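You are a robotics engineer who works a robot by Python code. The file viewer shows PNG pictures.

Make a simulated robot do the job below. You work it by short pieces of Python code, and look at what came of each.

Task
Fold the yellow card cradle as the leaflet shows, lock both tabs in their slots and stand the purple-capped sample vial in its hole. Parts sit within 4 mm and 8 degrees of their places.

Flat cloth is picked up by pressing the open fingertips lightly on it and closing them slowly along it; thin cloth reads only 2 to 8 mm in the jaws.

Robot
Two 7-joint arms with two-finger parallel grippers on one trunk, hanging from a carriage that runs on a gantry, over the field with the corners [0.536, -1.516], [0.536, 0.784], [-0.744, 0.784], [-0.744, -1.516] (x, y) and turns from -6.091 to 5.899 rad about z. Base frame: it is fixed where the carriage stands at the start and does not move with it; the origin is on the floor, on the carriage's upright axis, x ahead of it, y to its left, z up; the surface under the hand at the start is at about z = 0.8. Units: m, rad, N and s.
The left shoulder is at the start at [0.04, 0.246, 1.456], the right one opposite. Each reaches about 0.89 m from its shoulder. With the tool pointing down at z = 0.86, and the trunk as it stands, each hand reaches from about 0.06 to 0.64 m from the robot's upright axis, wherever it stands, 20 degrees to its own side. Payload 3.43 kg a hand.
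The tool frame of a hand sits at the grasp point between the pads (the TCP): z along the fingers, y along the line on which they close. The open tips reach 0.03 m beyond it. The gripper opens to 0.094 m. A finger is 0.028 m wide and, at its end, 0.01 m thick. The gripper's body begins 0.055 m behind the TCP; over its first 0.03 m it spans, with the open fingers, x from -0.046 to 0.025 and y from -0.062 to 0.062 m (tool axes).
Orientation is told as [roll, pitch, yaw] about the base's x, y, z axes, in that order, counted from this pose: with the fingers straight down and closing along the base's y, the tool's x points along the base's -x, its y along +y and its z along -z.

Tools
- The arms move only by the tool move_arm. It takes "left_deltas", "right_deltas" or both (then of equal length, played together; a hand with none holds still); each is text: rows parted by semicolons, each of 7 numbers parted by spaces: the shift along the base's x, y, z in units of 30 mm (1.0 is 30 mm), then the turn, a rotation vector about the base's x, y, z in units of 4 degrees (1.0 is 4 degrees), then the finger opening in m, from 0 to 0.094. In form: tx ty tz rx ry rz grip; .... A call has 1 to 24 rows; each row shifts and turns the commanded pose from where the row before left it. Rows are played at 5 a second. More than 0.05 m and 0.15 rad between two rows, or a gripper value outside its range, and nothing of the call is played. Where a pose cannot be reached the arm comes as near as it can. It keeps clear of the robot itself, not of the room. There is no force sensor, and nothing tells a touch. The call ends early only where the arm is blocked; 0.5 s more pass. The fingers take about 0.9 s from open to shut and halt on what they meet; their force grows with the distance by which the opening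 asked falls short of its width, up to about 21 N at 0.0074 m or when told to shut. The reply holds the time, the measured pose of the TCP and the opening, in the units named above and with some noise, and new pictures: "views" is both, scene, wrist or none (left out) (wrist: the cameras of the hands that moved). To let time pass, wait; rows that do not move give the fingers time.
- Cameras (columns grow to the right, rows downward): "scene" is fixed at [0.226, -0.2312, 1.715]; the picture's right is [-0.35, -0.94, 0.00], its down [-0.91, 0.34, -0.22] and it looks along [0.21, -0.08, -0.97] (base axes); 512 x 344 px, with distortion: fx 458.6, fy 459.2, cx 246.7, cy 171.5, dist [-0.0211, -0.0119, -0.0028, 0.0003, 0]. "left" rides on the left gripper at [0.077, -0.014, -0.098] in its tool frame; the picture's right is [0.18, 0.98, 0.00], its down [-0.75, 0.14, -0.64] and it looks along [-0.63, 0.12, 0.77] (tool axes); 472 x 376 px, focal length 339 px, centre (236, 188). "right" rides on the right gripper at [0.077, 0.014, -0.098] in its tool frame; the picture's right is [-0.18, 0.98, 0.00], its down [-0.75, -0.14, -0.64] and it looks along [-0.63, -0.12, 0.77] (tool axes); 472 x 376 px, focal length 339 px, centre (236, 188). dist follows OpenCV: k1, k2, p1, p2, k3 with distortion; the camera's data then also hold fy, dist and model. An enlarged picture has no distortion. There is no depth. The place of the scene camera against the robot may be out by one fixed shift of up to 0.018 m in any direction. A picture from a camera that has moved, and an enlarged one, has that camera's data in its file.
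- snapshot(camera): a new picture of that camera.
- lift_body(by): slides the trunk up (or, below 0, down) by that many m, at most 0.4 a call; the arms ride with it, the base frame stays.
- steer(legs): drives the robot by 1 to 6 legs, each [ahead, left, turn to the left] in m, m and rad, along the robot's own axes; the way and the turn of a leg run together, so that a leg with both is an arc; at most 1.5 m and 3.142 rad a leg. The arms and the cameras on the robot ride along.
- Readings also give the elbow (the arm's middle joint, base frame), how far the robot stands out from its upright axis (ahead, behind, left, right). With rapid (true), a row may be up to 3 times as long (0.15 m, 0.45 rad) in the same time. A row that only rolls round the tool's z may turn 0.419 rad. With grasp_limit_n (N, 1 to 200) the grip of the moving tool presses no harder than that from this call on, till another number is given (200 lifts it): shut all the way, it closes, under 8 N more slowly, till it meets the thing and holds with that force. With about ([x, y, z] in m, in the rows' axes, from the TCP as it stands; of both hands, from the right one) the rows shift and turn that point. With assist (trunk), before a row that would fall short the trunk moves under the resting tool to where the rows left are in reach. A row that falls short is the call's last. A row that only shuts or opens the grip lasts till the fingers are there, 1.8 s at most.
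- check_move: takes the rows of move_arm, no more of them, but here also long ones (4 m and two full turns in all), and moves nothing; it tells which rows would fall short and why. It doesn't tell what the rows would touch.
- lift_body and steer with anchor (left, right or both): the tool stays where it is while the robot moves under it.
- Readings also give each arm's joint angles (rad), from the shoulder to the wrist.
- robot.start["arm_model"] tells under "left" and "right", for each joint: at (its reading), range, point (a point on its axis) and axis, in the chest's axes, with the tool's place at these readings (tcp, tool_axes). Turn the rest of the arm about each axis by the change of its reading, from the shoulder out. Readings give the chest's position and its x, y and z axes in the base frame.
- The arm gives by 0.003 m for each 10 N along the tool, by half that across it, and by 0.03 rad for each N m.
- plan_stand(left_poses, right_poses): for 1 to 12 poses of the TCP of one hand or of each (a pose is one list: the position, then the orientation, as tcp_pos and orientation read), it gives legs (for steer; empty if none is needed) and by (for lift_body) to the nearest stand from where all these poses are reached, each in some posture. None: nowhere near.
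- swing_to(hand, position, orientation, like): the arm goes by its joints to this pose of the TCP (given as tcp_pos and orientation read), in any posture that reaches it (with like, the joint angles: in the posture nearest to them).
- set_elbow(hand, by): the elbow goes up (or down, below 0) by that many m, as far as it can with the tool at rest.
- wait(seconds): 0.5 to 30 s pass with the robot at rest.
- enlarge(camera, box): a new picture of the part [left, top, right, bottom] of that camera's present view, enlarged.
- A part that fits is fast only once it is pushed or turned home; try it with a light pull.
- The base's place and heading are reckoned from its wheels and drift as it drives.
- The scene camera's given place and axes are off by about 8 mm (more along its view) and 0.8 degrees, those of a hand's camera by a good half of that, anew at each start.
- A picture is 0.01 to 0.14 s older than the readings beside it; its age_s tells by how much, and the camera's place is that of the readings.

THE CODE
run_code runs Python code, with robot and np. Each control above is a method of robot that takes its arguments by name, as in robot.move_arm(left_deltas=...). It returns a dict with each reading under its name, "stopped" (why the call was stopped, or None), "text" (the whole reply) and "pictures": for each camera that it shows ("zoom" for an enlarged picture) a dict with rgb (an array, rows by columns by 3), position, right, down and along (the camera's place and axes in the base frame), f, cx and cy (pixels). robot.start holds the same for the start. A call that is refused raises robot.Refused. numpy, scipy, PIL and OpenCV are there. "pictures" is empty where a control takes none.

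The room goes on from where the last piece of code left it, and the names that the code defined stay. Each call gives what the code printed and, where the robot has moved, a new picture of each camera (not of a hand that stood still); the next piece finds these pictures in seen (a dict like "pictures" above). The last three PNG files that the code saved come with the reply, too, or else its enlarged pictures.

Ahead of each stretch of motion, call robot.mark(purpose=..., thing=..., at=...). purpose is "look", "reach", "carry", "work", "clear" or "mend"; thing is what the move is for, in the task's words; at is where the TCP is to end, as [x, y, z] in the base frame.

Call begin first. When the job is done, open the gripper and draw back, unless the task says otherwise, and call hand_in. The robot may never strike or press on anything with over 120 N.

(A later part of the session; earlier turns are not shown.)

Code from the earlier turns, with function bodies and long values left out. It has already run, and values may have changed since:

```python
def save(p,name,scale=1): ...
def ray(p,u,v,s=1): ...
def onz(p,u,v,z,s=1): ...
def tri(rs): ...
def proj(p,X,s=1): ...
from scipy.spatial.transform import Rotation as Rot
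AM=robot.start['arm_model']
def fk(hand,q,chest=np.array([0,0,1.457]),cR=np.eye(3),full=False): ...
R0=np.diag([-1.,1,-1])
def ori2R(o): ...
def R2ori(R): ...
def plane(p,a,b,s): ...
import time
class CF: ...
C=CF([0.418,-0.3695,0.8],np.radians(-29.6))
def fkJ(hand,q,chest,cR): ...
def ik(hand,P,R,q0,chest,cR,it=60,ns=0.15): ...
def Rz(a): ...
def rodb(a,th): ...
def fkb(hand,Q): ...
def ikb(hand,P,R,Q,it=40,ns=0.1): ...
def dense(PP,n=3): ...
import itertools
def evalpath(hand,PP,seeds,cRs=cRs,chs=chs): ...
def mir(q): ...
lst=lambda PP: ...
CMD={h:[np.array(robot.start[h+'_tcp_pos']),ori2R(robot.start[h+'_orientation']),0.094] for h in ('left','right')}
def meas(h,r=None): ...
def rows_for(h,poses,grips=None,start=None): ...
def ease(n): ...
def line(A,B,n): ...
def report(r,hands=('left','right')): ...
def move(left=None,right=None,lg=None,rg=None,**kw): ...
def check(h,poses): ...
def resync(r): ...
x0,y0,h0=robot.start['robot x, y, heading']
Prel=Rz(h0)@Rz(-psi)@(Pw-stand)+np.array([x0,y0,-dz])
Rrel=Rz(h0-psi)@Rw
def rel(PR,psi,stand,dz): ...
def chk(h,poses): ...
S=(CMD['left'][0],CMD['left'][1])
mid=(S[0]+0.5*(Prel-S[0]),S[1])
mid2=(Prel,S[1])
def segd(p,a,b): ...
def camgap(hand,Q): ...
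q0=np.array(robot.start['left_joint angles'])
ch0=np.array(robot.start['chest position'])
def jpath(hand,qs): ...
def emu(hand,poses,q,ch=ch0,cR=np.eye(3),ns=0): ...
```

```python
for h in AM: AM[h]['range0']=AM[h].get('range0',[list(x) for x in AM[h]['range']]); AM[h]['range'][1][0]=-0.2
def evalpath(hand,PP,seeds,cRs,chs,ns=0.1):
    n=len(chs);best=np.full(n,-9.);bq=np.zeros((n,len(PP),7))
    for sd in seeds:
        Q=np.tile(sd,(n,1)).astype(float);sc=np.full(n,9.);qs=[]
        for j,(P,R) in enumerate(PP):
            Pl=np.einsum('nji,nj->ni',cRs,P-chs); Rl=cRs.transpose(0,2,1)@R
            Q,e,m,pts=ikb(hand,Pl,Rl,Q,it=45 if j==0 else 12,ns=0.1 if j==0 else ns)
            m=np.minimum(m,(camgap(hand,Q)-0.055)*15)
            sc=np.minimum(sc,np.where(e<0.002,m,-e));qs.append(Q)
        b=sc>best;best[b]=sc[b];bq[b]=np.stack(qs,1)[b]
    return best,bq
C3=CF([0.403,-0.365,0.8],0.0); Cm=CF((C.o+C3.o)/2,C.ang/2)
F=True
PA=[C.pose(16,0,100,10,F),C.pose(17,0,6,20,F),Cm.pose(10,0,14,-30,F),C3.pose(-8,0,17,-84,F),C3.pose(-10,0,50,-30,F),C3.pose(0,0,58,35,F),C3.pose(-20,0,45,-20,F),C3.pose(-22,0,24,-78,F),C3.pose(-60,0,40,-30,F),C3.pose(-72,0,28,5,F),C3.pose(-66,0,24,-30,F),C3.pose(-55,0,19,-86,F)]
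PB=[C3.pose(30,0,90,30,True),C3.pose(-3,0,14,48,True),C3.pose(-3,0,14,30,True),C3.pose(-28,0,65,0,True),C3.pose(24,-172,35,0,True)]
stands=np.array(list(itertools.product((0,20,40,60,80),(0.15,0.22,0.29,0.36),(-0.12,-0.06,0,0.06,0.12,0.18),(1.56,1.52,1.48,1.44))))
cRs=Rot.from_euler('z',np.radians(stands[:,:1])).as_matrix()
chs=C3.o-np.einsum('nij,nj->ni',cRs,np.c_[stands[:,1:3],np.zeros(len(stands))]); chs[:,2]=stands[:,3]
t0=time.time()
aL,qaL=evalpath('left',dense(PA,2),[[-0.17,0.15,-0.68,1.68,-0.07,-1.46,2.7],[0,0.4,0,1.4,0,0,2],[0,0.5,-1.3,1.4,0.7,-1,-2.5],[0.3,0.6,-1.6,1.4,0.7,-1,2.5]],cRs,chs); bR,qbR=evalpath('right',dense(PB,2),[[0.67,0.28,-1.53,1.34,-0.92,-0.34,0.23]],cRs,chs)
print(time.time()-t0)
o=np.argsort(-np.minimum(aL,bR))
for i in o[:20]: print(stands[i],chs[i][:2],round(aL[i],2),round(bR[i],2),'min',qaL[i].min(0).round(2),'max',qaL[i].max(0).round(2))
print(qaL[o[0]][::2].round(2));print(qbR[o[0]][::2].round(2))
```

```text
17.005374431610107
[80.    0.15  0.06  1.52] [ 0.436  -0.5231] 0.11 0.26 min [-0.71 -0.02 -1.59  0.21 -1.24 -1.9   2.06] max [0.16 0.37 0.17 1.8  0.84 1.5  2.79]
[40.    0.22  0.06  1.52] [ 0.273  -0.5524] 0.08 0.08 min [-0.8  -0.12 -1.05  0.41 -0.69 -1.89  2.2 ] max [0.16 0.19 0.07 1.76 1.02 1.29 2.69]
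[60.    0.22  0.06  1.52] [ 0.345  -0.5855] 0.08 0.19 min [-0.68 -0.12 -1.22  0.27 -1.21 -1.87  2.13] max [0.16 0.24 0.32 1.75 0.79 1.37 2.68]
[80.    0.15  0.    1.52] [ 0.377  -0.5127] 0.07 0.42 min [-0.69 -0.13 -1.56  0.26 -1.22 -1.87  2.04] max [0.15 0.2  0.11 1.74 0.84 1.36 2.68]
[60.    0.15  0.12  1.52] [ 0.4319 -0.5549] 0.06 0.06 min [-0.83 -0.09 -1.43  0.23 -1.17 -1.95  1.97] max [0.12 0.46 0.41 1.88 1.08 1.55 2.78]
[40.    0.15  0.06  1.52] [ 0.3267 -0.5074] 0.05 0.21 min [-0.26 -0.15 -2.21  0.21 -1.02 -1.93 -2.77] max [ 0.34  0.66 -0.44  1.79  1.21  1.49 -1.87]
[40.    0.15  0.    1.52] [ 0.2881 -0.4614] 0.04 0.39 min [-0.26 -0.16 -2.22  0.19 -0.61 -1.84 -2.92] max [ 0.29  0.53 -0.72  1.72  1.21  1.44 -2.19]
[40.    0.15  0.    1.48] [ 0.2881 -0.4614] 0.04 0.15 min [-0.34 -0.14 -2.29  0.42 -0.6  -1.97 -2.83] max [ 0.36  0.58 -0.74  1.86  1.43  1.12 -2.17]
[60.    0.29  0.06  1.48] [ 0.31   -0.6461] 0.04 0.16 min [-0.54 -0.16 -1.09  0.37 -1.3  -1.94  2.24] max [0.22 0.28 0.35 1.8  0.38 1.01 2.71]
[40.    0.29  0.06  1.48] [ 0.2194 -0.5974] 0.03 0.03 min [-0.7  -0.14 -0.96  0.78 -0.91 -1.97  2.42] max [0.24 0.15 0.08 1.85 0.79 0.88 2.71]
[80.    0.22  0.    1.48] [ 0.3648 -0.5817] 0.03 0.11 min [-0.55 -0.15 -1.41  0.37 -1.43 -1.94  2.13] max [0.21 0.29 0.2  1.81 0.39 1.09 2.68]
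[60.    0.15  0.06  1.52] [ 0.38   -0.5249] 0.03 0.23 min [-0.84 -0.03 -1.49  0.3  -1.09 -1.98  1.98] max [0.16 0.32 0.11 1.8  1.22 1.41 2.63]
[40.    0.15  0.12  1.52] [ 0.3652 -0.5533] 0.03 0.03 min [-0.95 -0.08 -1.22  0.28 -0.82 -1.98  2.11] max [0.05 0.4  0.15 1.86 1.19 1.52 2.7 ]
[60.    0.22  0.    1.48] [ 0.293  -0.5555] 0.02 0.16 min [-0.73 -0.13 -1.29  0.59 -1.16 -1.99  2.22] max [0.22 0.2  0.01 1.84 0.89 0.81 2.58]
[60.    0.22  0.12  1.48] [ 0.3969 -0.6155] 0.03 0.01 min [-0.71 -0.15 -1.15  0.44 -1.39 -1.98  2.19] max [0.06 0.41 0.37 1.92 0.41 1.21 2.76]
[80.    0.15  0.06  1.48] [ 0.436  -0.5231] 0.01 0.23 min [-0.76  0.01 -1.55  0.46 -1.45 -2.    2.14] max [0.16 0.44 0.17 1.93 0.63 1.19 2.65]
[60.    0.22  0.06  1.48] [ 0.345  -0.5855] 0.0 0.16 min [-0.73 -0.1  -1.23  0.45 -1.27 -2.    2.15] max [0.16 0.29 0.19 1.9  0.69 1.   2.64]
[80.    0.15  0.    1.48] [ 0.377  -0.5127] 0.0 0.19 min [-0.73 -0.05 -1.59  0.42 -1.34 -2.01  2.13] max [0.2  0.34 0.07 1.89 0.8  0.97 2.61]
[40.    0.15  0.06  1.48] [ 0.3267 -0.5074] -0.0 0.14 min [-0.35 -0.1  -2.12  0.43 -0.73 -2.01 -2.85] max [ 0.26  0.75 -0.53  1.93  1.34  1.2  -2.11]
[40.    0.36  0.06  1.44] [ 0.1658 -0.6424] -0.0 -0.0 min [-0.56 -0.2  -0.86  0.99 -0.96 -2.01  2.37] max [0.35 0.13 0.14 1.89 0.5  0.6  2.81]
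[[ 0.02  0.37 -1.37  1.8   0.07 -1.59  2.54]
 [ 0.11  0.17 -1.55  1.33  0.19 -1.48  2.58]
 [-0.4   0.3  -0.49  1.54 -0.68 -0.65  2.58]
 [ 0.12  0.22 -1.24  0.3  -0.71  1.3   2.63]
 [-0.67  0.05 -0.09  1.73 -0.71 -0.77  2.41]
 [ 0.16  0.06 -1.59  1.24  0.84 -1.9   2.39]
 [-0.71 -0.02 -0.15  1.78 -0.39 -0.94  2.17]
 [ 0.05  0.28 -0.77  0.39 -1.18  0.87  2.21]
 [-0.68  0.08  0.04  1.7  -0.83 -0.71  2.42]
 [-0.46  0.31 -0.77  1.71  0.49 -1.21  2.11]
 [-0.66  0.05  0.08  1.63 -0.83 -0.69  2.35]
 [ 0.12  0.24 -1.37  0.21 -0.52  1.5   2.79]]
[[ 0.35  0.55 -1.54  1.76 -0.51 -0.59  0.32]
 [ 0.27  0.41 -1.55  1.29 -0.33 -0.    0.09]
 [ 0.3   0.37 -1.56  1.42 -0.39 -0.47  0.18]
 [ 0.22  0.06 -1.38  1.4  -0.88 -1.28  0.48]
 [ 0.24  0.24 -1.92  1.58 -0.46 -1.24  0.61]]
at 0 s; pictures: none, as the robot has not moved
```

```python
PA=[C.pose(16,0,100,10,F),C.pose(17,0,6,20,F),Cm.pose(10,0,14,-30,F),C3.pose(-8,0,17,-84,F),C3.pose(-10,0,60,-40,F),C3.pose(16,0,80,0,F),C3.pose(-20,0,65,-10,F),C3.pose(-40,0,24,-20,F),C3.pose(-72,0,28,5,F),C3.pose(-66,0,24,-30,F),C3.pose(-55,0,19,-86,F)]
stands=np.array(list(itertools.product((35,45,55,65),(0.17,0.21,0.25,0.29,0.33),(-0.03,0,0.03,0.06,0.09),(1.52,1.50,1.48,1.46))))
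cRs=Rot.from_euler('z',np.radians(stands[:,:1])).as_matrix()
chs=C3.o-np.einsum('nij,nj->ni',cRs,np.c_[stands[:,1:3],np.zeros(len(stands))]); chs[:,2]=stands[:,3]
aL,qaL=evalpath('left',dense(PA,4),[[0,0.3,-0.8,1.68,-0.07,-1.46,2.5],[0,0.4,-1.3,1.7,0.3,-1.4,2.5]],cRs,chs,ns=0); bR,qbR=evalpath('right',dense(PB,3),[[0.67,0.28,-1.53,1.34,-0.92,-0.34,0.23]],cRs,chs,ns=0)
o=np.argsort(-np.minimum(aL,bR))
for i in o[:20]: print(stands[i],chs[i][:2],round(aL[i],2),round(bR[i],2),'min',qaL[i].min(0).round(2),'max',qaL[i].max(0).round(2))
print(qaL[o[0]][::4].round(2));print(qbR[o[0]][::3].round(2))
```

```text
[45.    0.17  0.03  1.5 ] [ 0.304  -0.5064] 0.18 0.25 min [-0.88 -0.02 -1.26  0.66 -0.66 -1.71  2.09] max [ 0.03  0.24 -0.17  1.88  1.23  1.16  2.78]
[45.    0.17  0.03  1.52] [ 0.304  -0.5064] 0.16 0.28 min [-0.84 -0.04 -1.24  0.37 -0.62 -1.65  2.15] max [ 0.02  0.22 -0.16  1.81  1.07  1.34  2.77]
[55.    0.17  0.03  1.5 ] [ 0.3301 -0.5215] 0.15 0.24 min [-0.84 -0.05 -1.31  0.43 -0.99 -1.7   2.06] max [0.05 0.24 0.02 1.89 1.08 1.18 2.7 ]
[55.    0.17  0.    1.5 ] [ 0.3055 -0.5043] 0.15 0.25 min [-0.83 -0.05 -1.33  0.52 -0.9  -1.71  2.07] max [ 0.07  0.23 -0.12  1.84  1.17  1.1   2.71]
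[35.    0.17  0.06  1.5 ] [ 0.2982 -0.5117] 0.14 0.17 min [-0.93 -0.06 -1.18  0.69 -0.47 -1.71  2.1 ] max [-0.02  0.27 -0.17  1.91  1.24  1.23  2.85]
[45.    0.17  0.06  1.5 ] [ 0.3252 -0.5276] 0.14 0.18 min [-0.9  -0.06 -1.21  0.55 -0.83 -1.7   2.12] max [ 0.01  0.28 -0.01  1.92  1.14  1.21  2.75]
[55.    0.17  0.03  1.52] [ 0.3301 -0.5215] 0.13 0.3 min [-0.81 -0.07 -1.29  0.29 -0.98 -1.64  2.06] max [0.05 0.24 0.02 1.82 1.01 1.35 2.7 ]
[45.    0.17  0.06  1.52] [ 0.3252 -0.5276] 0.12 0.19 min [-0.86 -0.08 -1.19  0.3  -0.8  -1.64  2.15] max [-0.    0.26 -0.    1.85  1.    1.4   2.75]
[45.    0.17  0.    1.5 ] [ 0.2828 -0.4852] 0.12 0.27 min [-0.84 -0.08 -1.3   0.71 -0.49 -1.72  2.08] max [ 0.05  0.23 -0.31  1.83  1.28  1.13  2.81]
[35.    0.17  0.06  1.52] [ 0.2982 -0.5117] 0.12 0.16 min [-0.9  -0.08 -1.15  0.39 -0.47 -1.65  2.19] max [-0.03  0.24 -0.14  1.84  1.06  1.39  2.82]
[55.    0.17  0.03  1.48] [ 0.3301 -0.5215] 0.14 0.12 min [-0.89 -0.06 -1.32  0.63 -1.13 -1.76  1.98] max [0.06 0.24 0.05 1.95 1.23 0.95 2.71]
[65.    0.17 -0.03  1.48] [ 0.304  -0.5064] 0.11 0.12 min [-0.81 -0.09 -1.42  0.49 -1.25 -1.76  1.95] max [0.11 0.17 0.01 1.87 1.16 0.77 2.63]
[35.    0.17  0.03  1.52] [ 0.281  -0.4871] 0.11 0.26 min [-0.86 -0.06 -1.2   0.43 -0.28 -1.66  2.2 ] max [-0.    0.19 -0.3   1.79  1.12  1.35  2.89]
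[55.    0.17  0.    1.52] [ 0.3055 -0.5043] 0.11 0.39 min [-0.79 -0.09 -1.31  0.29 -0.84 -1.65  2.09] max [ 0.06  0.22 -0.11  1.77  1.05  1.31  2.71]
[65.    0.17  0.    1.5 ] [ 0.3312 -0.5191] 0.11 0.25 min [-0.78 -0.09 -1.4   0.37 -1.16 -1.7   1.99] max [0.09 0.21 0.1  1.84 1.01 1.14 2.62]
[45.    0.17  0.06  1.48] [ 0.3252 -0.5276] 0.1 0.15 min [-0.94 -0.06 -1.22  0.77 -0.88 -1.75  2.05] max [ 0.01  0.3  -0.    1.99  1.37  1.06  2.77]
[35.    0.17  0.03  1.5 ] [ 0.281  -0.4871] 0.1 0.26 min [-0.89 -0.04 -1.23  0.72 -0.27 -1.72  2.09] max [ 0.    0.22 -0.33  1.86  1.3   1.21  2.9 ]
[55.    0.17  0.06  1.5 ] [ 0.3546 -0.5387] 0.1 0.2 min [-0.85 -0.1  -1.29  0.41 -1.11 -1.69  2.06] max [0.04 0.3  0.17 1.92 0.97 1.25 2.69]
[55.    0.17  0.    1.48] [ 0.3055 -0.5043] 0.09 0.12 min [-0.86 -0.02 -1.34  0.75 -0.95 -1.77  1.98] max [ 0.08  0.23 -0.1   1.91  1.37  0.93  2.71]
[45.    0.17  0.    1.52] [ 0.2828 -0.4852] 0.08 0.38 min [-0.81 -0.12 -1.27  0.42 -0.47 -1.66  2.16] max [ 0.04  0.2  -0.29  1.76  1.11  1.29  2.8 ]
[[ 0.    0.21 -1.26  1.72  0.45 -1.71  2.65]
 [ 0.03  0.01 -1.23  1.23  0.4  -1.57  2.66]
 [-0.56  0.2  -0.53  1.65 -0.16 -0.61  2.74]
 [-0.37  0.18 -0.55  0.81 -0.4   1.01  2.73]
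 [-0.82  0.13 -0.36  1.8  -0.15 -0.35  2.74]
 [-0.3   0.04 -0.98  1.7   1.23 -1.34  2.09]
 [-0.67  0.01 -0.62  1.86  0.61 -1.02  2.27]
 [-0.79  0.   -0.38  1.77  0.11 -0.72  2.51]
 [-0.53  0.05 -0.74  1.68  0.96 -1.17  2.14]
 [-0.88  0.02 -0.22  1.76 -0.18 -0.46  2.59]
 [-0.35  0.19 -0.5   0.66 -0.66  1.16  2.5 ]]
[[ 0.66  0.43 -1.61  1.61 -0.98 -0.3   0.14]
 [ 0.56  0.25 -1.64  1.06 -0.88  0.18 -0.2 ]
 [ 0.56  0.29 -1.67  1.33 -0.83 -0.28 -0.02]
 [ 0.54  0.08 -1.71  1.51 -1.21 -1.01  0.53]
 [ 0.6   0.47 -2.11  1.84 -0.64 -1.06  0.29]]
at 0 s; pictures: none, as the robot has not moved
```

```python
psi=np.radians(48); stand=np.array([0.300,-0.520,0]); dz=0.043
cR=Rz(psi); ch=stand+np.array([0,0,1.5])
LA=np.array([0.5959,-0.1183,0.8]);LB=np.array([0.5656,-0.543,0.8]); lup=np.array([0.495,-0.036,0.868]); ln=np.cross(LA-LB,lup); ln/=np.linalg.norm(ln); ln*=-np.sign(ln[0])
C3=CF([0.400,-0.365,0.8],0.0)
for tilt in (40,44,48):
    P,R=C3.pose(-1.4,0,13.4,tilt,True)
    Q,e,m,pts=ikb('right',(cR.T@(P-ch))[None],(cR.T@R)[None],np.array([[0.56,0.25,-1.64,1.06,-0.88,0.18,-0.2]]),ns=0)
    W=pts[0]@cR.T+ch; cam=P+R@np.array([0.085,0.0155,-0.107])
    print(tilt,Q[0].round(2),e,'leaflet dist elbow,j5,j6,j7,cam',((np.vstack([W[3:],cam])-LB)@ln).round(3)); print(W[3:])
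# waiting pose of the right hand: looks at the card from the side
Pb=np.array([0.47,-0.60,1.02]); Rb=ori2R([0,0,np.radians(110)])
Q,e,m,pts=ikb('right',(cR.T@(Pb-ch))[None],(cR.T@Rb)[None],np.array([[0.5,0.45,-1.7,1.6,-0.9,-0.4,1.0]]),ns=0.02); qBw=Q[0]
print('wait',qBw,e,camgap('right',Q),pts[0]@cR.T+ch, rel((Pb,Rb),psi,stand,dz)[0])
Pw,Rw=C.pose(22,0,130,12,True); Prel,Rrel=rel((Pw,Rw),psi,stand,dz); print(Prel,R2ori(Rrel))
pth=line(S,(Prel,Rrel),16)
print(chk('left',pth)); print(emu('left',pth,q0)[::3].round(2))
```

```text
40 [ 0.56  0.3  -1.62  1.2  -0.84 -0.02 -0.1 ] [0.] leaflet dist elbow,j5,j6,j7,cam [0.107 0.108 0.123 0.133 0.054]
[[ 0.6782 -0.572   1.2163]
 [ 0.5919 -0.3653  1.0405]
 [ 0.5401 -0.3651  0.9818]
 [ 0.5047 -0.3651  0.9398]]
44 [ 0.56  0.29 -1.61  1.14 -0.85  0.08 -0.14] [0.] leaflet dist elbow,j5,j6,j7,cam [0.11  0.095 0.108 0.122 0.046]
[[ 0.6755 -0.5687  1.2157]
 [ 0.6013 -0.3643  1.0319]
 [ 0.5515 -0.3651  0.9716]
 [ 0.5133 -0.3651  0.932 ]]
48 [ 0.56  0.27 -1.61  1.06 -0.87  0.19 -0.18] [0.] leaflet dist elbow,j5,j6,j7,cam [0.113 0.083 0.094 0.111 0.038]
[[ 0.6711 -0.5634  1.2148]
 [ 0.6098 -0.3625  1.0225]
 [ 0.5622 -0.3651  0.9605]
 [ 0.5213 -0.3651  0.9238]]
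wait [ 0.8697  0.4972 -2.217   2.4097 -1.4543 -1.1289  2.5551] [0.] [0.1928] [[ 0.4555 -0.6062  1.5   ]
 [ 0.5097 -0.655   1.5   ]
 [ 0.5914 -0.6367  1.4423]
 [ 0.7637 -0.5816  1.2857]
 [ 0.4866 -0.5313  1.2434]
 [ 0.47   -0.6     1.21  ]
 [ 0.4699 -0.6001  1.155 ]] [ 0.0545 -0.1816  0.977 ]
[ 0.1974 -0.0166  0.9163] [-0.     -0.2094  1.7852]
every row is in reach
[[ 0.57 -0.2  -0.68  1.34  0.51 -1.96  0.27  0.02  0.07  0.24  0.16 -0.26]
 [ 0.48 -0.1  -0.87  1.49  0.66 -1.98  0.57  0.    0.08  0.21  0.19 -0.29]
 [ 0.42  0.02 -1.12  1.62  0.84 -2.    1.01  0.    0.1   0.19  0.23 -0.3 ]
 [ 0.4   0.1  -1.37  1.67  1.01 -2.    1.49  0.    0.13  0.18  0.25 -0.31]
 [ 0.37  0.13 -1.56  1.67  1.15 -1.98  1.9   0.    0.15  0.16  0.26 -0.32]
 [ 0.32  0.12 -1.66  1.63  1.25 -1.96  2.15  0.    0.16  0.15  0.26 -0.32]]
at 0 s; pictures: scene
```

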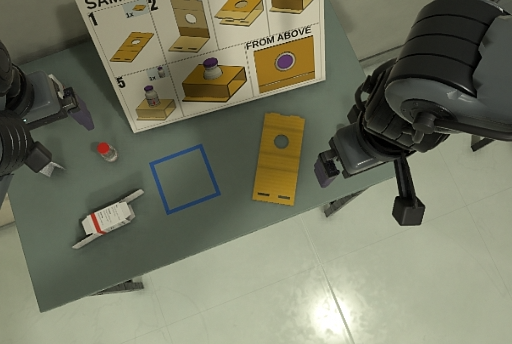

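```python
qBf=np.array([0.56,0.29,-1.61,1.14,-0.85,0.08,-0.14])
cands=[];PP=[];RR=[]
for x,y,z,yaw,tl in itertools.product((0.42,0.47,0.52),(-0.58,-0.63,-0.68),(0.96,1.0),(100,115,130,145),(0,15,30)):
    R=Rz(np.radians(yaw))@Rot.from_euler('y',np.radians(-tl)).as_matrix()@R0
    cands.append((x,y,z,yaw,tl));PP.append([x,y,z]);RR.append(R)
PP=np.array(PP);RR=np.array(RR)
Q,e,m,pts=ikb('right',(PP-ch)@cR,cR.T@RR,np.tile([0.3,0.4,-1.3,1.5,-0.5,-0.5,0.8],(len(PP),1)),it=60,ns=0.05)
W=pts@cR.T+ch; out=[]
for i in range(len(PP)):
    if e[i]>0.002 or m[i]<0.25 or camgap('right',Q[i])[0]<0.075: continue
    R=RR[i]; cam=dict(position=PP[i]+R@np.array([0.077,0.014,-0.098]),right=R@np.array([-0.183,0.983,0]),down=R@np.array([-0.753,-0.141,-0.643]),along=R@np.array([-0.632,-0.117,0.766]),f=338.6,cx=236,cy=188)
    uv=np.array([proj(cam,C3.P(*p)) for p in ((0,0,0),(-70,0,0),(0,0,110))])
    out.append((np.abs(Q[i]-qBf)[:6].sum(),cands[i],Q[i].round(2),round(m[i],2),W[i,3].round(2),uv.round(0).ravel()))
for o_ in sorted(out,key=lambda t:t[0])[:30]: print(round(o_[0],2),*o_[1:])
```

```text
3.32 (0.52, -0.58, 0.96, 145, 0) [ 0.3   0.99 -1.53  2.23 -0.84 -1.11  0.63] 0.28 [ 0.75 -0.78  1.3 ] [181. 252. 225. 277. 167. 345.]
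3.33 (0.47, -0.58, 0.96, 145, 0) [ 0.26  0.87 -1.58  2.22 -0.87 -1.23  0.72] 0.29 [ 0.73 -0.77  1.27] [146. 232. 194. 260. 120. 326.]
3.4 (0.42, -0.58, 0.96, 145, 0) [ 0.17  0.75 -1.58  2.19 -0.87 -1.36  0.74] 0.33 [ 0.69 -0.76  1.24] [107. 209. 161. 240.  66. 304.]
3.47 (0.52, -0.58, 0.96, 145, 30) [ 0.16  1.25 -1.46  2.15 -0.33 -0.34  0.11] 0.36 [ 0.76 -0.85  1.37] [164. 134. 209. 150. 166. 224.]
3.47 (0.52, -0.58, 0.96, 130, 0) [ 0.24  0.99 -1.46  2.23 -0.84 -1.12  0.86] 0.28 [ 0.74 -0.79  1.3 ] [235. 257. 283. 274. 235. 349.]
3.5 (0.47, -0.58, 0.96, 130, 0) [ 0.19  0.88 -1.5   2.22 -0.83 -1.25  0.9 ] 0.29 [ 0.72 -0.78  1.27] [197. 243. 250. 262. 187. 337.]
3.54 (0.42, -0.58, 0.96, 130, 0) [ 0.14  0.77 -1.57  2.19 -0.76 -1.37  0.89] 0.32 [ 0.69 -0.77  1.24] [156. 229. 213. 249. 133. 323.]
3.63 (0.47, -0.58, 0.96, 145, 30) [ 0.11  1.18 -1.53  2.18 -0.23 -0.47  0.06] 0.33 [ 0.75 -0.84  1.34] [125. 120. 178. 139. 123. 218.]
3.64 (0.52, -0.58, 0.96, 115, 0) [ 0.16  0.99 -1.37  2.23 -0.84 -1.13  1.08] 0.28 [ 0.73 -0.8   1.29] [289. 253. 343. 262. 303. 345.]
3.67 (0.52, -0.63, 0.96, 145, 30) [ 0.08  1.35 -1.5   2.15 -0.2  -0.27  0.01] 0.36 [ 0.76 -0.86  1.39] [141. 150. 185. 163. 141. 234.]
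3.67 (0.52, -0.58, 0.96, 145, 15) [ 0.22  1.17 -1.5   2.23 -0.43 -0.75  0.23] 0.28 [ 0.76 -0.83  1.34] [175. 193. 218. 212. 169. 282.]
3.72 (0.42, -0.58, 0.96, 115, 0) [ 0.12  0.79 -1.57  2.2  -0.63 -1.37  1.02] 0.31 [ 0.69 -0.78  1.24] [206. 238. 265. 248. 198. 332.]
3.74 (0.47, -0.58, 0.96, 115, 0) [ 0.1   0.89 -1.42  2.22 -0.79 -1.26  1.07] 0.29 [ 0.71 -0.8   1.27] [248. 246. 305. 255. 252. 339.]
3.76 (0.42, -0.58, 0.96, 145, 30) [ 0.06  1.09 -1.59  2.19 -0.11 -0.58 -0.01] 0.32 [ 0.73 -0.84  1.32] [ 78. 103. 142. 126.  69. 211.]
3.8 (0.52, -0.68, 0.96, 145, 30) [-0.01  1.42 -1.54  2.13 -0.08 -0.19 -0.09] 0.38 [ 0.76 -0.88  1.42] [122. 163. 165. 175. 120. 243.]
3.82 (0.52, -0.58, 0.96, 100, 0) [ 0.08  0.99 -1.28  2.23 -0.85 -1.14  1.29] 0.29 [ 0.72 -0.81  1.29] [343. 239. 405. 238. 374. 332.]
3.83 (0.47, -0.58, 0.96, 145, 15) [ 0.17  1.08 -1.58  2.24 -0.29 -0.87  0.16] 0.27 [ 0.74 -0.82  1.32] [139. 176. 188. 199. 125. 270.]
3.83 (0.47, -0.63, 0.96, 145, 30) [ 0.02  1.27 -1.56  2.18 -0.09 -0.39 -0.06] 0.33 [ 0.75 -0.86  1.37] [104. 138. 155. 154.  99. 230.]
3.9 (0.52, -0.58, 0.96, 130, 30) [ 0.05  1.27 -1.46  2.17 -0.08 -0.38  0.2 ] 0.34 [ 0.75 -0.86  1.37] [218. 134. 265. 144. 226. 221.]
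3.9 (0.42, -0.58, 0.96, 100, 0) [ 0.09  0.81 -1.57  2.21 -0.49 -1.37  1.15] 0.31 [ 0.69 -0.79  1.25] [256. 239. 317. 239. 261. 333.]
3.96 (0.47, -0.68, 0.96, 145, 30) [-0.07  1.34 -1.6   2.16  0.03 -0.3  -0.16] 0.35 [ 0.74 -0.88  1.39] [ 85. 154. 135. 167.  79. 240.]
4.0 (0.42, -0.63, 0.96, 145, 30) [-0.03  1.18 -1.63  2.19  0.03 -0.49 -0.14] 0.32 [ 0.73 -0.86  1.34] [ 58. 125. 119. 143.  48. 225.]
4.0 (0.47, -0.58, 0.96, 100, 0) [ 0.01  0.9  -1.34  2.23 -0.72 -1.27  1.21] 0.29 [ 0.7  -0.81  1.27] [300. 239. 361. 239. 317. 333.]
4.02 (0.52, -0.63, 0.96, 145, 15) [ 0.11  1.29 -1.55  2.24 -0.21 -0.69  0.05] 0.27 [ 0.75 -0.86  1.38] [152. 209. 194. 226. 142. 294.]
4.03 (0.52, -0.58, 0.96, 130, 15) [ 0.13  1.19 -1.48  2.24 -0.24 -0.78  0.33] 0.27 [ 0.75 -0.84  1.35] [228. 195. 274. 208. 231. 282.]
4.04 (0.47, -0.58, 0.96, 130, 30) [-0.    1.19 -1.53  2.19  0.04 -0.49  0.11] 0.32 [ 0.74 -0.86  1.34] [180. 126. 232. 137. 183. 219.]
4.05 (0.52, -0.63, 0.96, 130, 30) [-0.04  1.35 -1.5   2.16  0.04 -0.29  0.11] 0.35 [ 0.75 -0.87  1.4 ] [201. 151. 245. 159. 206. 232.]
4.08 (0.52, -0.68, 1.0, 145, 30) [-0.02  1.53 -1.53  2.26 -0.08 -0.21 -0.08] 0.25 [ 0.76 -0.88  1.45] [122. 138. 164. 151. 120. 213.]
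4.12 (0.42, -0.58, 0.96, 145, 15) [ 0.14  0.98 -1.69  2.24 -0.09 -0.99  0.03] 0.28 [ 0.72 -0.81  1.29] [ 96. 157. 154. 183.  71. 256.]
4.13 (0.52, -0.68, 0.96, 130, 30) [-0.12  1.42 -1.54  2.13  0.15 -0.18  0.04] 0.38 [ 0.75 -0.88  1.42] [186. 166. 228. 172. 189. 241.]
at 0 s; pictures: none, as the robot has not moved
```

```python
Pb=np.array([0.43,-0.625,0.97]); Rb=Rz(np.radians(108))@Rot.from_euler('y',np.radians(-20)).as_matrix()@R0
Q,e,m,pts=ikb('right',(cR.T@(Pb-ch))[None],(cR.T@Rb)[None],np.array([[0.1,1.0,-1.5,2.2,-0.2,-0.8,0.7]]),ns=0.02); qBw=Q[0]
print(qBw,e,m,(pts[0]@cR.T+ch)[3])
Q,e,m,pts=ikb('left',(cR.T@(Pw-ch))[None],(cR.T@Rw)[None],np.array([[0,0.25,-1.26,1.75,0.45,-1.71,2.65]]),ns=0.0); qAw=Q[0]; print(qAw,e,m)
robot.mark(purpose='reach',thing='yellow card cradle',at=[float(x) for x in Pw])
r=robot.lift_body(by=dz); resync(r); report(r)
Pr_,Rr_=rel((Pb,Rb),psi,stand,0)
try:
    r=robot.swing_to(hand='right',position=[float(x) for x in Pr_],orientation=[float(x) for x in R2ori(Rr_)],like=[float(x) for x in qBw]); resync(r); report(r)
    Pl_,Rl_=rel((Pw,Rw),psi,stand,0)
    r=robot.swing_to(hand='left',position=[float(x) for x in Pl_],orientation=[float(x) for x in R2ori(Rl_)],like=[float(x) for x in qAw]); resync(r); report(r)
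except robot.Refused as ex: print('refused',ex)
```

```text
[-0.1823  1.0707 -1.7211  2.237   0.6882 -0.7297 -0.0319] [0.] [0.2763] [ 0.6935 -0.8731  1.3144]
[ 0.0725  0.1831 -1.2851  1.7532  0.4204 -1.8294  2.6435] [0.] [0.1777]
t 1.2 stopped None
left tcp [ 0.5246 -0.044   1.15  ] err mm [0. 0. 0.] rot err [0. 0. 0.] grip 0.0939 q [0.59, -0.241, -0.63, 1.309, 0.457, -1.958, 0.223]
right tcp [ 0.3218 -0.4277  1.1795] err mm [0. 0. 0.] rot err [0. 0. 0.] grip 0.0941 q [-0.428, 1.951, -0.005, 2.218, -1.004, 0.017, 2.304]
chest [-0.0003, -0.0006, 1.4981] [0.0006, -0.0016, -0.002]
t 4.5 stopped None
left tcp [ 0.5263 -0.0452  1.1506] err mm [0. 0. 0.] rot err [0. 0. 0.] grip 0.0939 q [0.59, -0.243, -0.628, 1.307, 0.457, -1.957, 0.222]
right tcp [ 0.0093 -0.1679  0.9695] err mm [0. 0. 0.] rot err [0. 0. 0.] grip 0.0941 q [-0.237, 1.077, -1.653, 2.239, 0.658, -0.723, -0.038]
chest [0.0001, 0.0002, 1.4994] [0.0006, -0.0016, -0.002]
t 7.8 stopped None
left tcp [ 0.1969 -0.0152  0.9591] err mm [0. 0. 0.] rot err [0. 0. 0.] grip 0.0939 q [0.094, 0.182, -1.318, 1.749, 0.492, -1.836, 2.601]
right tcp [ 0.0097 -0.1679  0.9695] err mm [0. 0. 0.] rot err [0. 0. 0.] grip 0.0941 q [-0.239, 1.08, -1.651, 2.241, 0.658, -0.723, -0.037]
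chest [-0.0003, -0.0001, 1.4974] [0.0006, -0.0016, -0.002]
at 8 s; pictures: scene, right, left
```

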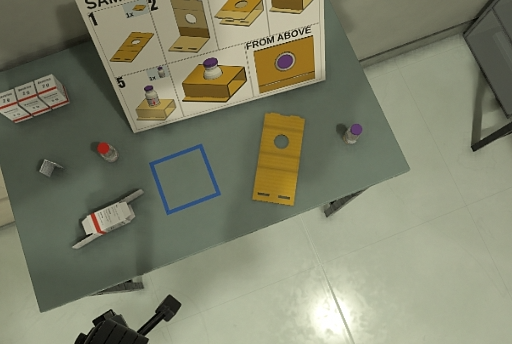

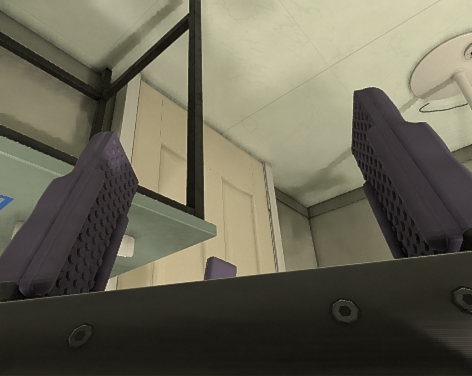

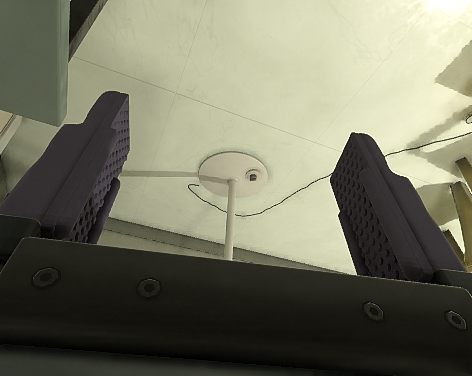

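```python
ref=seen['scene']
r=robot.enlarge(camera='scene',box=[235,105,375,210]); zs0=r['pictures']['zoom']; save(zs0,'z1.png',2)
r=robot.enlarge(camera='scene',box=[380,0,512,170]); save(r['pictures']['zoom'],'z2.png',2)
r=robot.enlarge(camera='scene',box=[0,60,260,260]); zleft0=r['pictures']['zoom']
Cm=CF((C.o+C3.o)/2,C.ang/2)
PA=[C.pose(17,0,6,20,F),Cm.pose(10,0,14,-30,F),C3.pose(-8,0,17,-84,F),C3.pose(-10,0,60,-40,F),C3.pose(16,0,80,0,F),C3.pose(-20,0,65,-10,F),C3.pose(-40,0,24,-20,F),C3.pose(-72,0,28,5,F),C3.pose(-66,0,24,-30,F),C3.pose(-55,0,19,-88,F)]
print(chk('left',[rel(p,psi,stand,0) for p in dense(PA,2)]))
print(onz(ref,474,150,0),onz(ref,463,33,0.0),onz(ref,463,33,0.5),onz(ref,463,33,0.8))
```

```text
every row is in reach
[ 0.3612 -1.2284  0.    ] [ 0.8275 -1.4146 -0.    ] [ 0.6521 -1.0696  0.5   ] [ 0.5469 -0.8626  0.8   ]
at 8 s; pictures: scene, z1.png, z2.png
```

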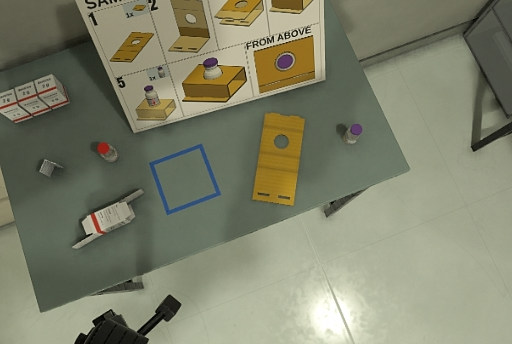

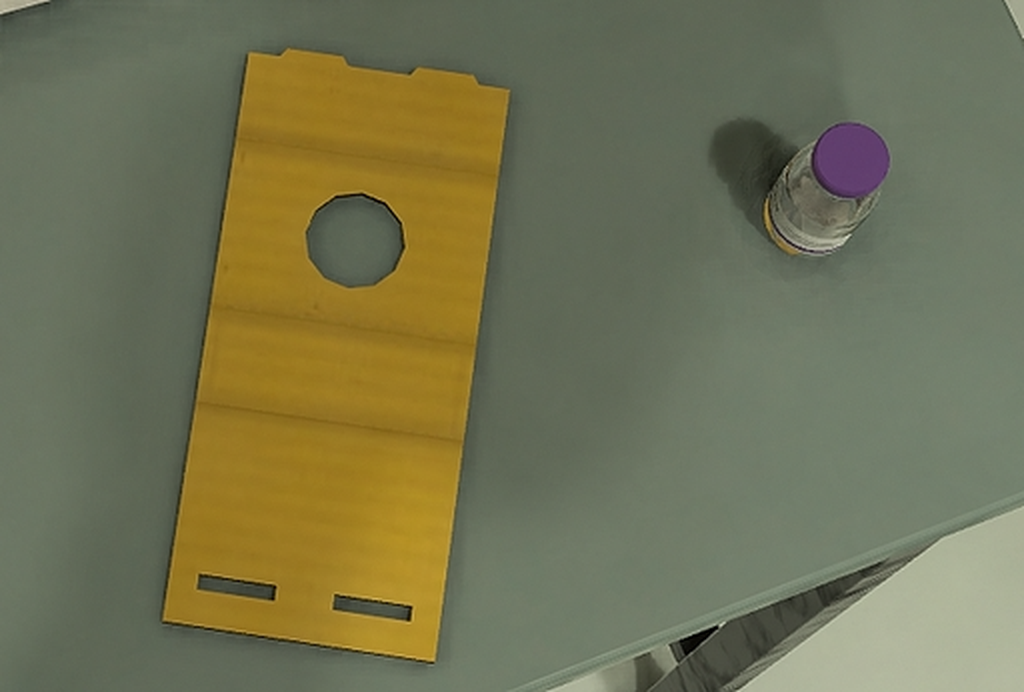

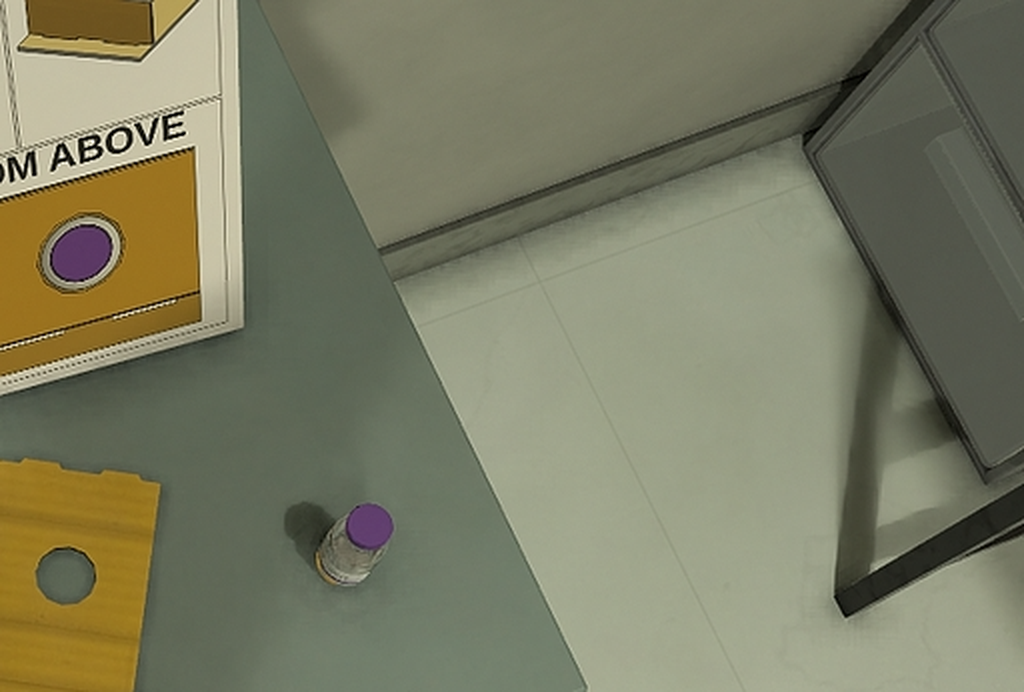

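```python
th=psi-h0; chord=(Rz(-h0)@(stand-np.array([x0,y0,0])))[:2]
V=np.array([[np.sin(th),-(1-np.cos(th))],[1-np.cos(th),np.sin(th)]])/th
al=np.linalg.solve(V,chord); print(al,th)
robot.mark(purpose='reach',thing='yellow card cradle',at=[float(x) for x in Pw])
r=robot.steer(legs=[[float(al[0]),float(al[1]),float(th)]]); resync(r); report(r); print(r['text'])
```

```text
[ 0.0652 -0.6132] 0.8397580409572782
t 11.5 stopped None
left tcp [ 0.454  -0.3969  0.9595] err mm [0. 0. 0.] rot err [0. 0. 0.] grip 0.0939 q [0.094, 0.18, -1.318, 1.749, 0.49, -1.836, 2.599]
right tcp [ 0.4458 -0.6391  0.9699] err mm [0. 0. 0.] rot err [0. 0. 0.] grip 0.0941 q [-0.239, 1.082, -1.651, 2.241, 0.658, -0.721, -0.037]
chest [0.3126, -0.5355, 1.4986] [0.3113, -0.5346, 0.852]
t: 11.5
left_tcp_pos: [0.454, -0.3969, 0.9595]
left_orientation: [0.0, -0.207, 2.637]
left_grip_width: 0.0939
left_joint angles: [0.094, 0.18, -1.318, 1.749, 0.49, -1.836, 2.599]
left_elbow: [0.155, -0.2943, 1.1617]
right_tcp_pos: [0.4458, -0.6391, 0.9699]
right_orientation: [0.0, -0.35, 1.898]
right_grip_width: 0.0941
right_joint angles: [-0.239, 1.082, -1.651, 2.241, 0.658, -0.721, -0.037]
right_elbow: [0.7096, -0.8883, 1.3157]
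trunk travel left (down, up): [-0.652, 0.129]
robot x, y, heading: [0.3113, -0.5346, 0.852]
stands out: [0.264, 0.119, 0.338, 0.598]
chest position: [0.3126, -0.5355, 1.4986]
chest axes: [[0.6574, 0.7536, 0.0001], [-0.7536, 0.6574, 0.0001], [0.0, -0.0001, 1.0]]
at 12 s; pictures: scene, right, left
```

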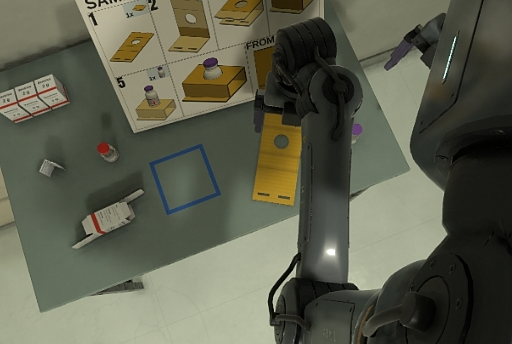

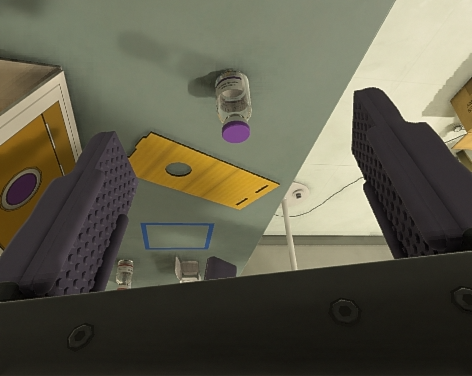

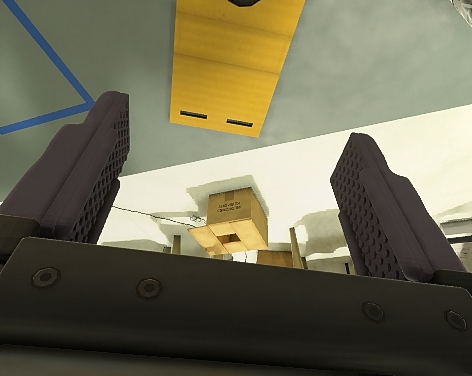

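```python
for i in range(4):
    r=robot.snapshot(camera='left'); p=r['pictures']['left']; print(p['position'],p['along'],[k for k in r.keys()] if i==0 else '', r.get('left_tcp_pos'))
r=robot.enlarge(camera='left',box=[140,0,330,150]); zL1=r['pictures']['zoom']; save(zL1,'z1.png',2)
r=robot.enlarge(camera='right',box=[115,95,295,240]); zR1=r['pictures']['zoom']; save(zR1,'z2.png',2)
r=robot.enlarge(camera='left',box=[70,70,170,200]); zf1=r['pictures']['zoom']
r=robot.enlarge(camera='left',box=[300,110,400,240]); zf2=r['pictures']['zoom']
save(dict(rgb=np.hstack([zf1['rgb'],zf2['rgb']])),'z3.png',2)
for z in (zL1,zR1,zf1,zf2): print(z['f'],z['cx'],z['cy'],z['position'])
```

```text
[ 0.5447 -0.4313  1.0401] [-0.7361  0.2726 -0.6196] ['stopped', 'text', 'taken', 'pictures'] None
[ 0.5447 -0.4313  1.0401] [-0.7361  0.2726 -0.6196]  None
[ 0.5447 -0.4313  1.0401] [-0.7361  0.2726 -0.6196]  None
[ 0.5447 -0.4313  1.0401] [-0.7361  0.2726 -0.6196]  None
841.1 238.5 467.0 [ 0.5447 -0.4313  1.0401]
878.0 316.4 241.2 [ 0.4657 -0.7457  1.0349]
979.3 571.5 341.3 [ 0.5447 -0.4313  1.0401]
979.3 -93.7 225.6 [ 0.5447 -0.4313  1.0401]
at 12 s; pictures: z1.png, z2.png, z3.png
```

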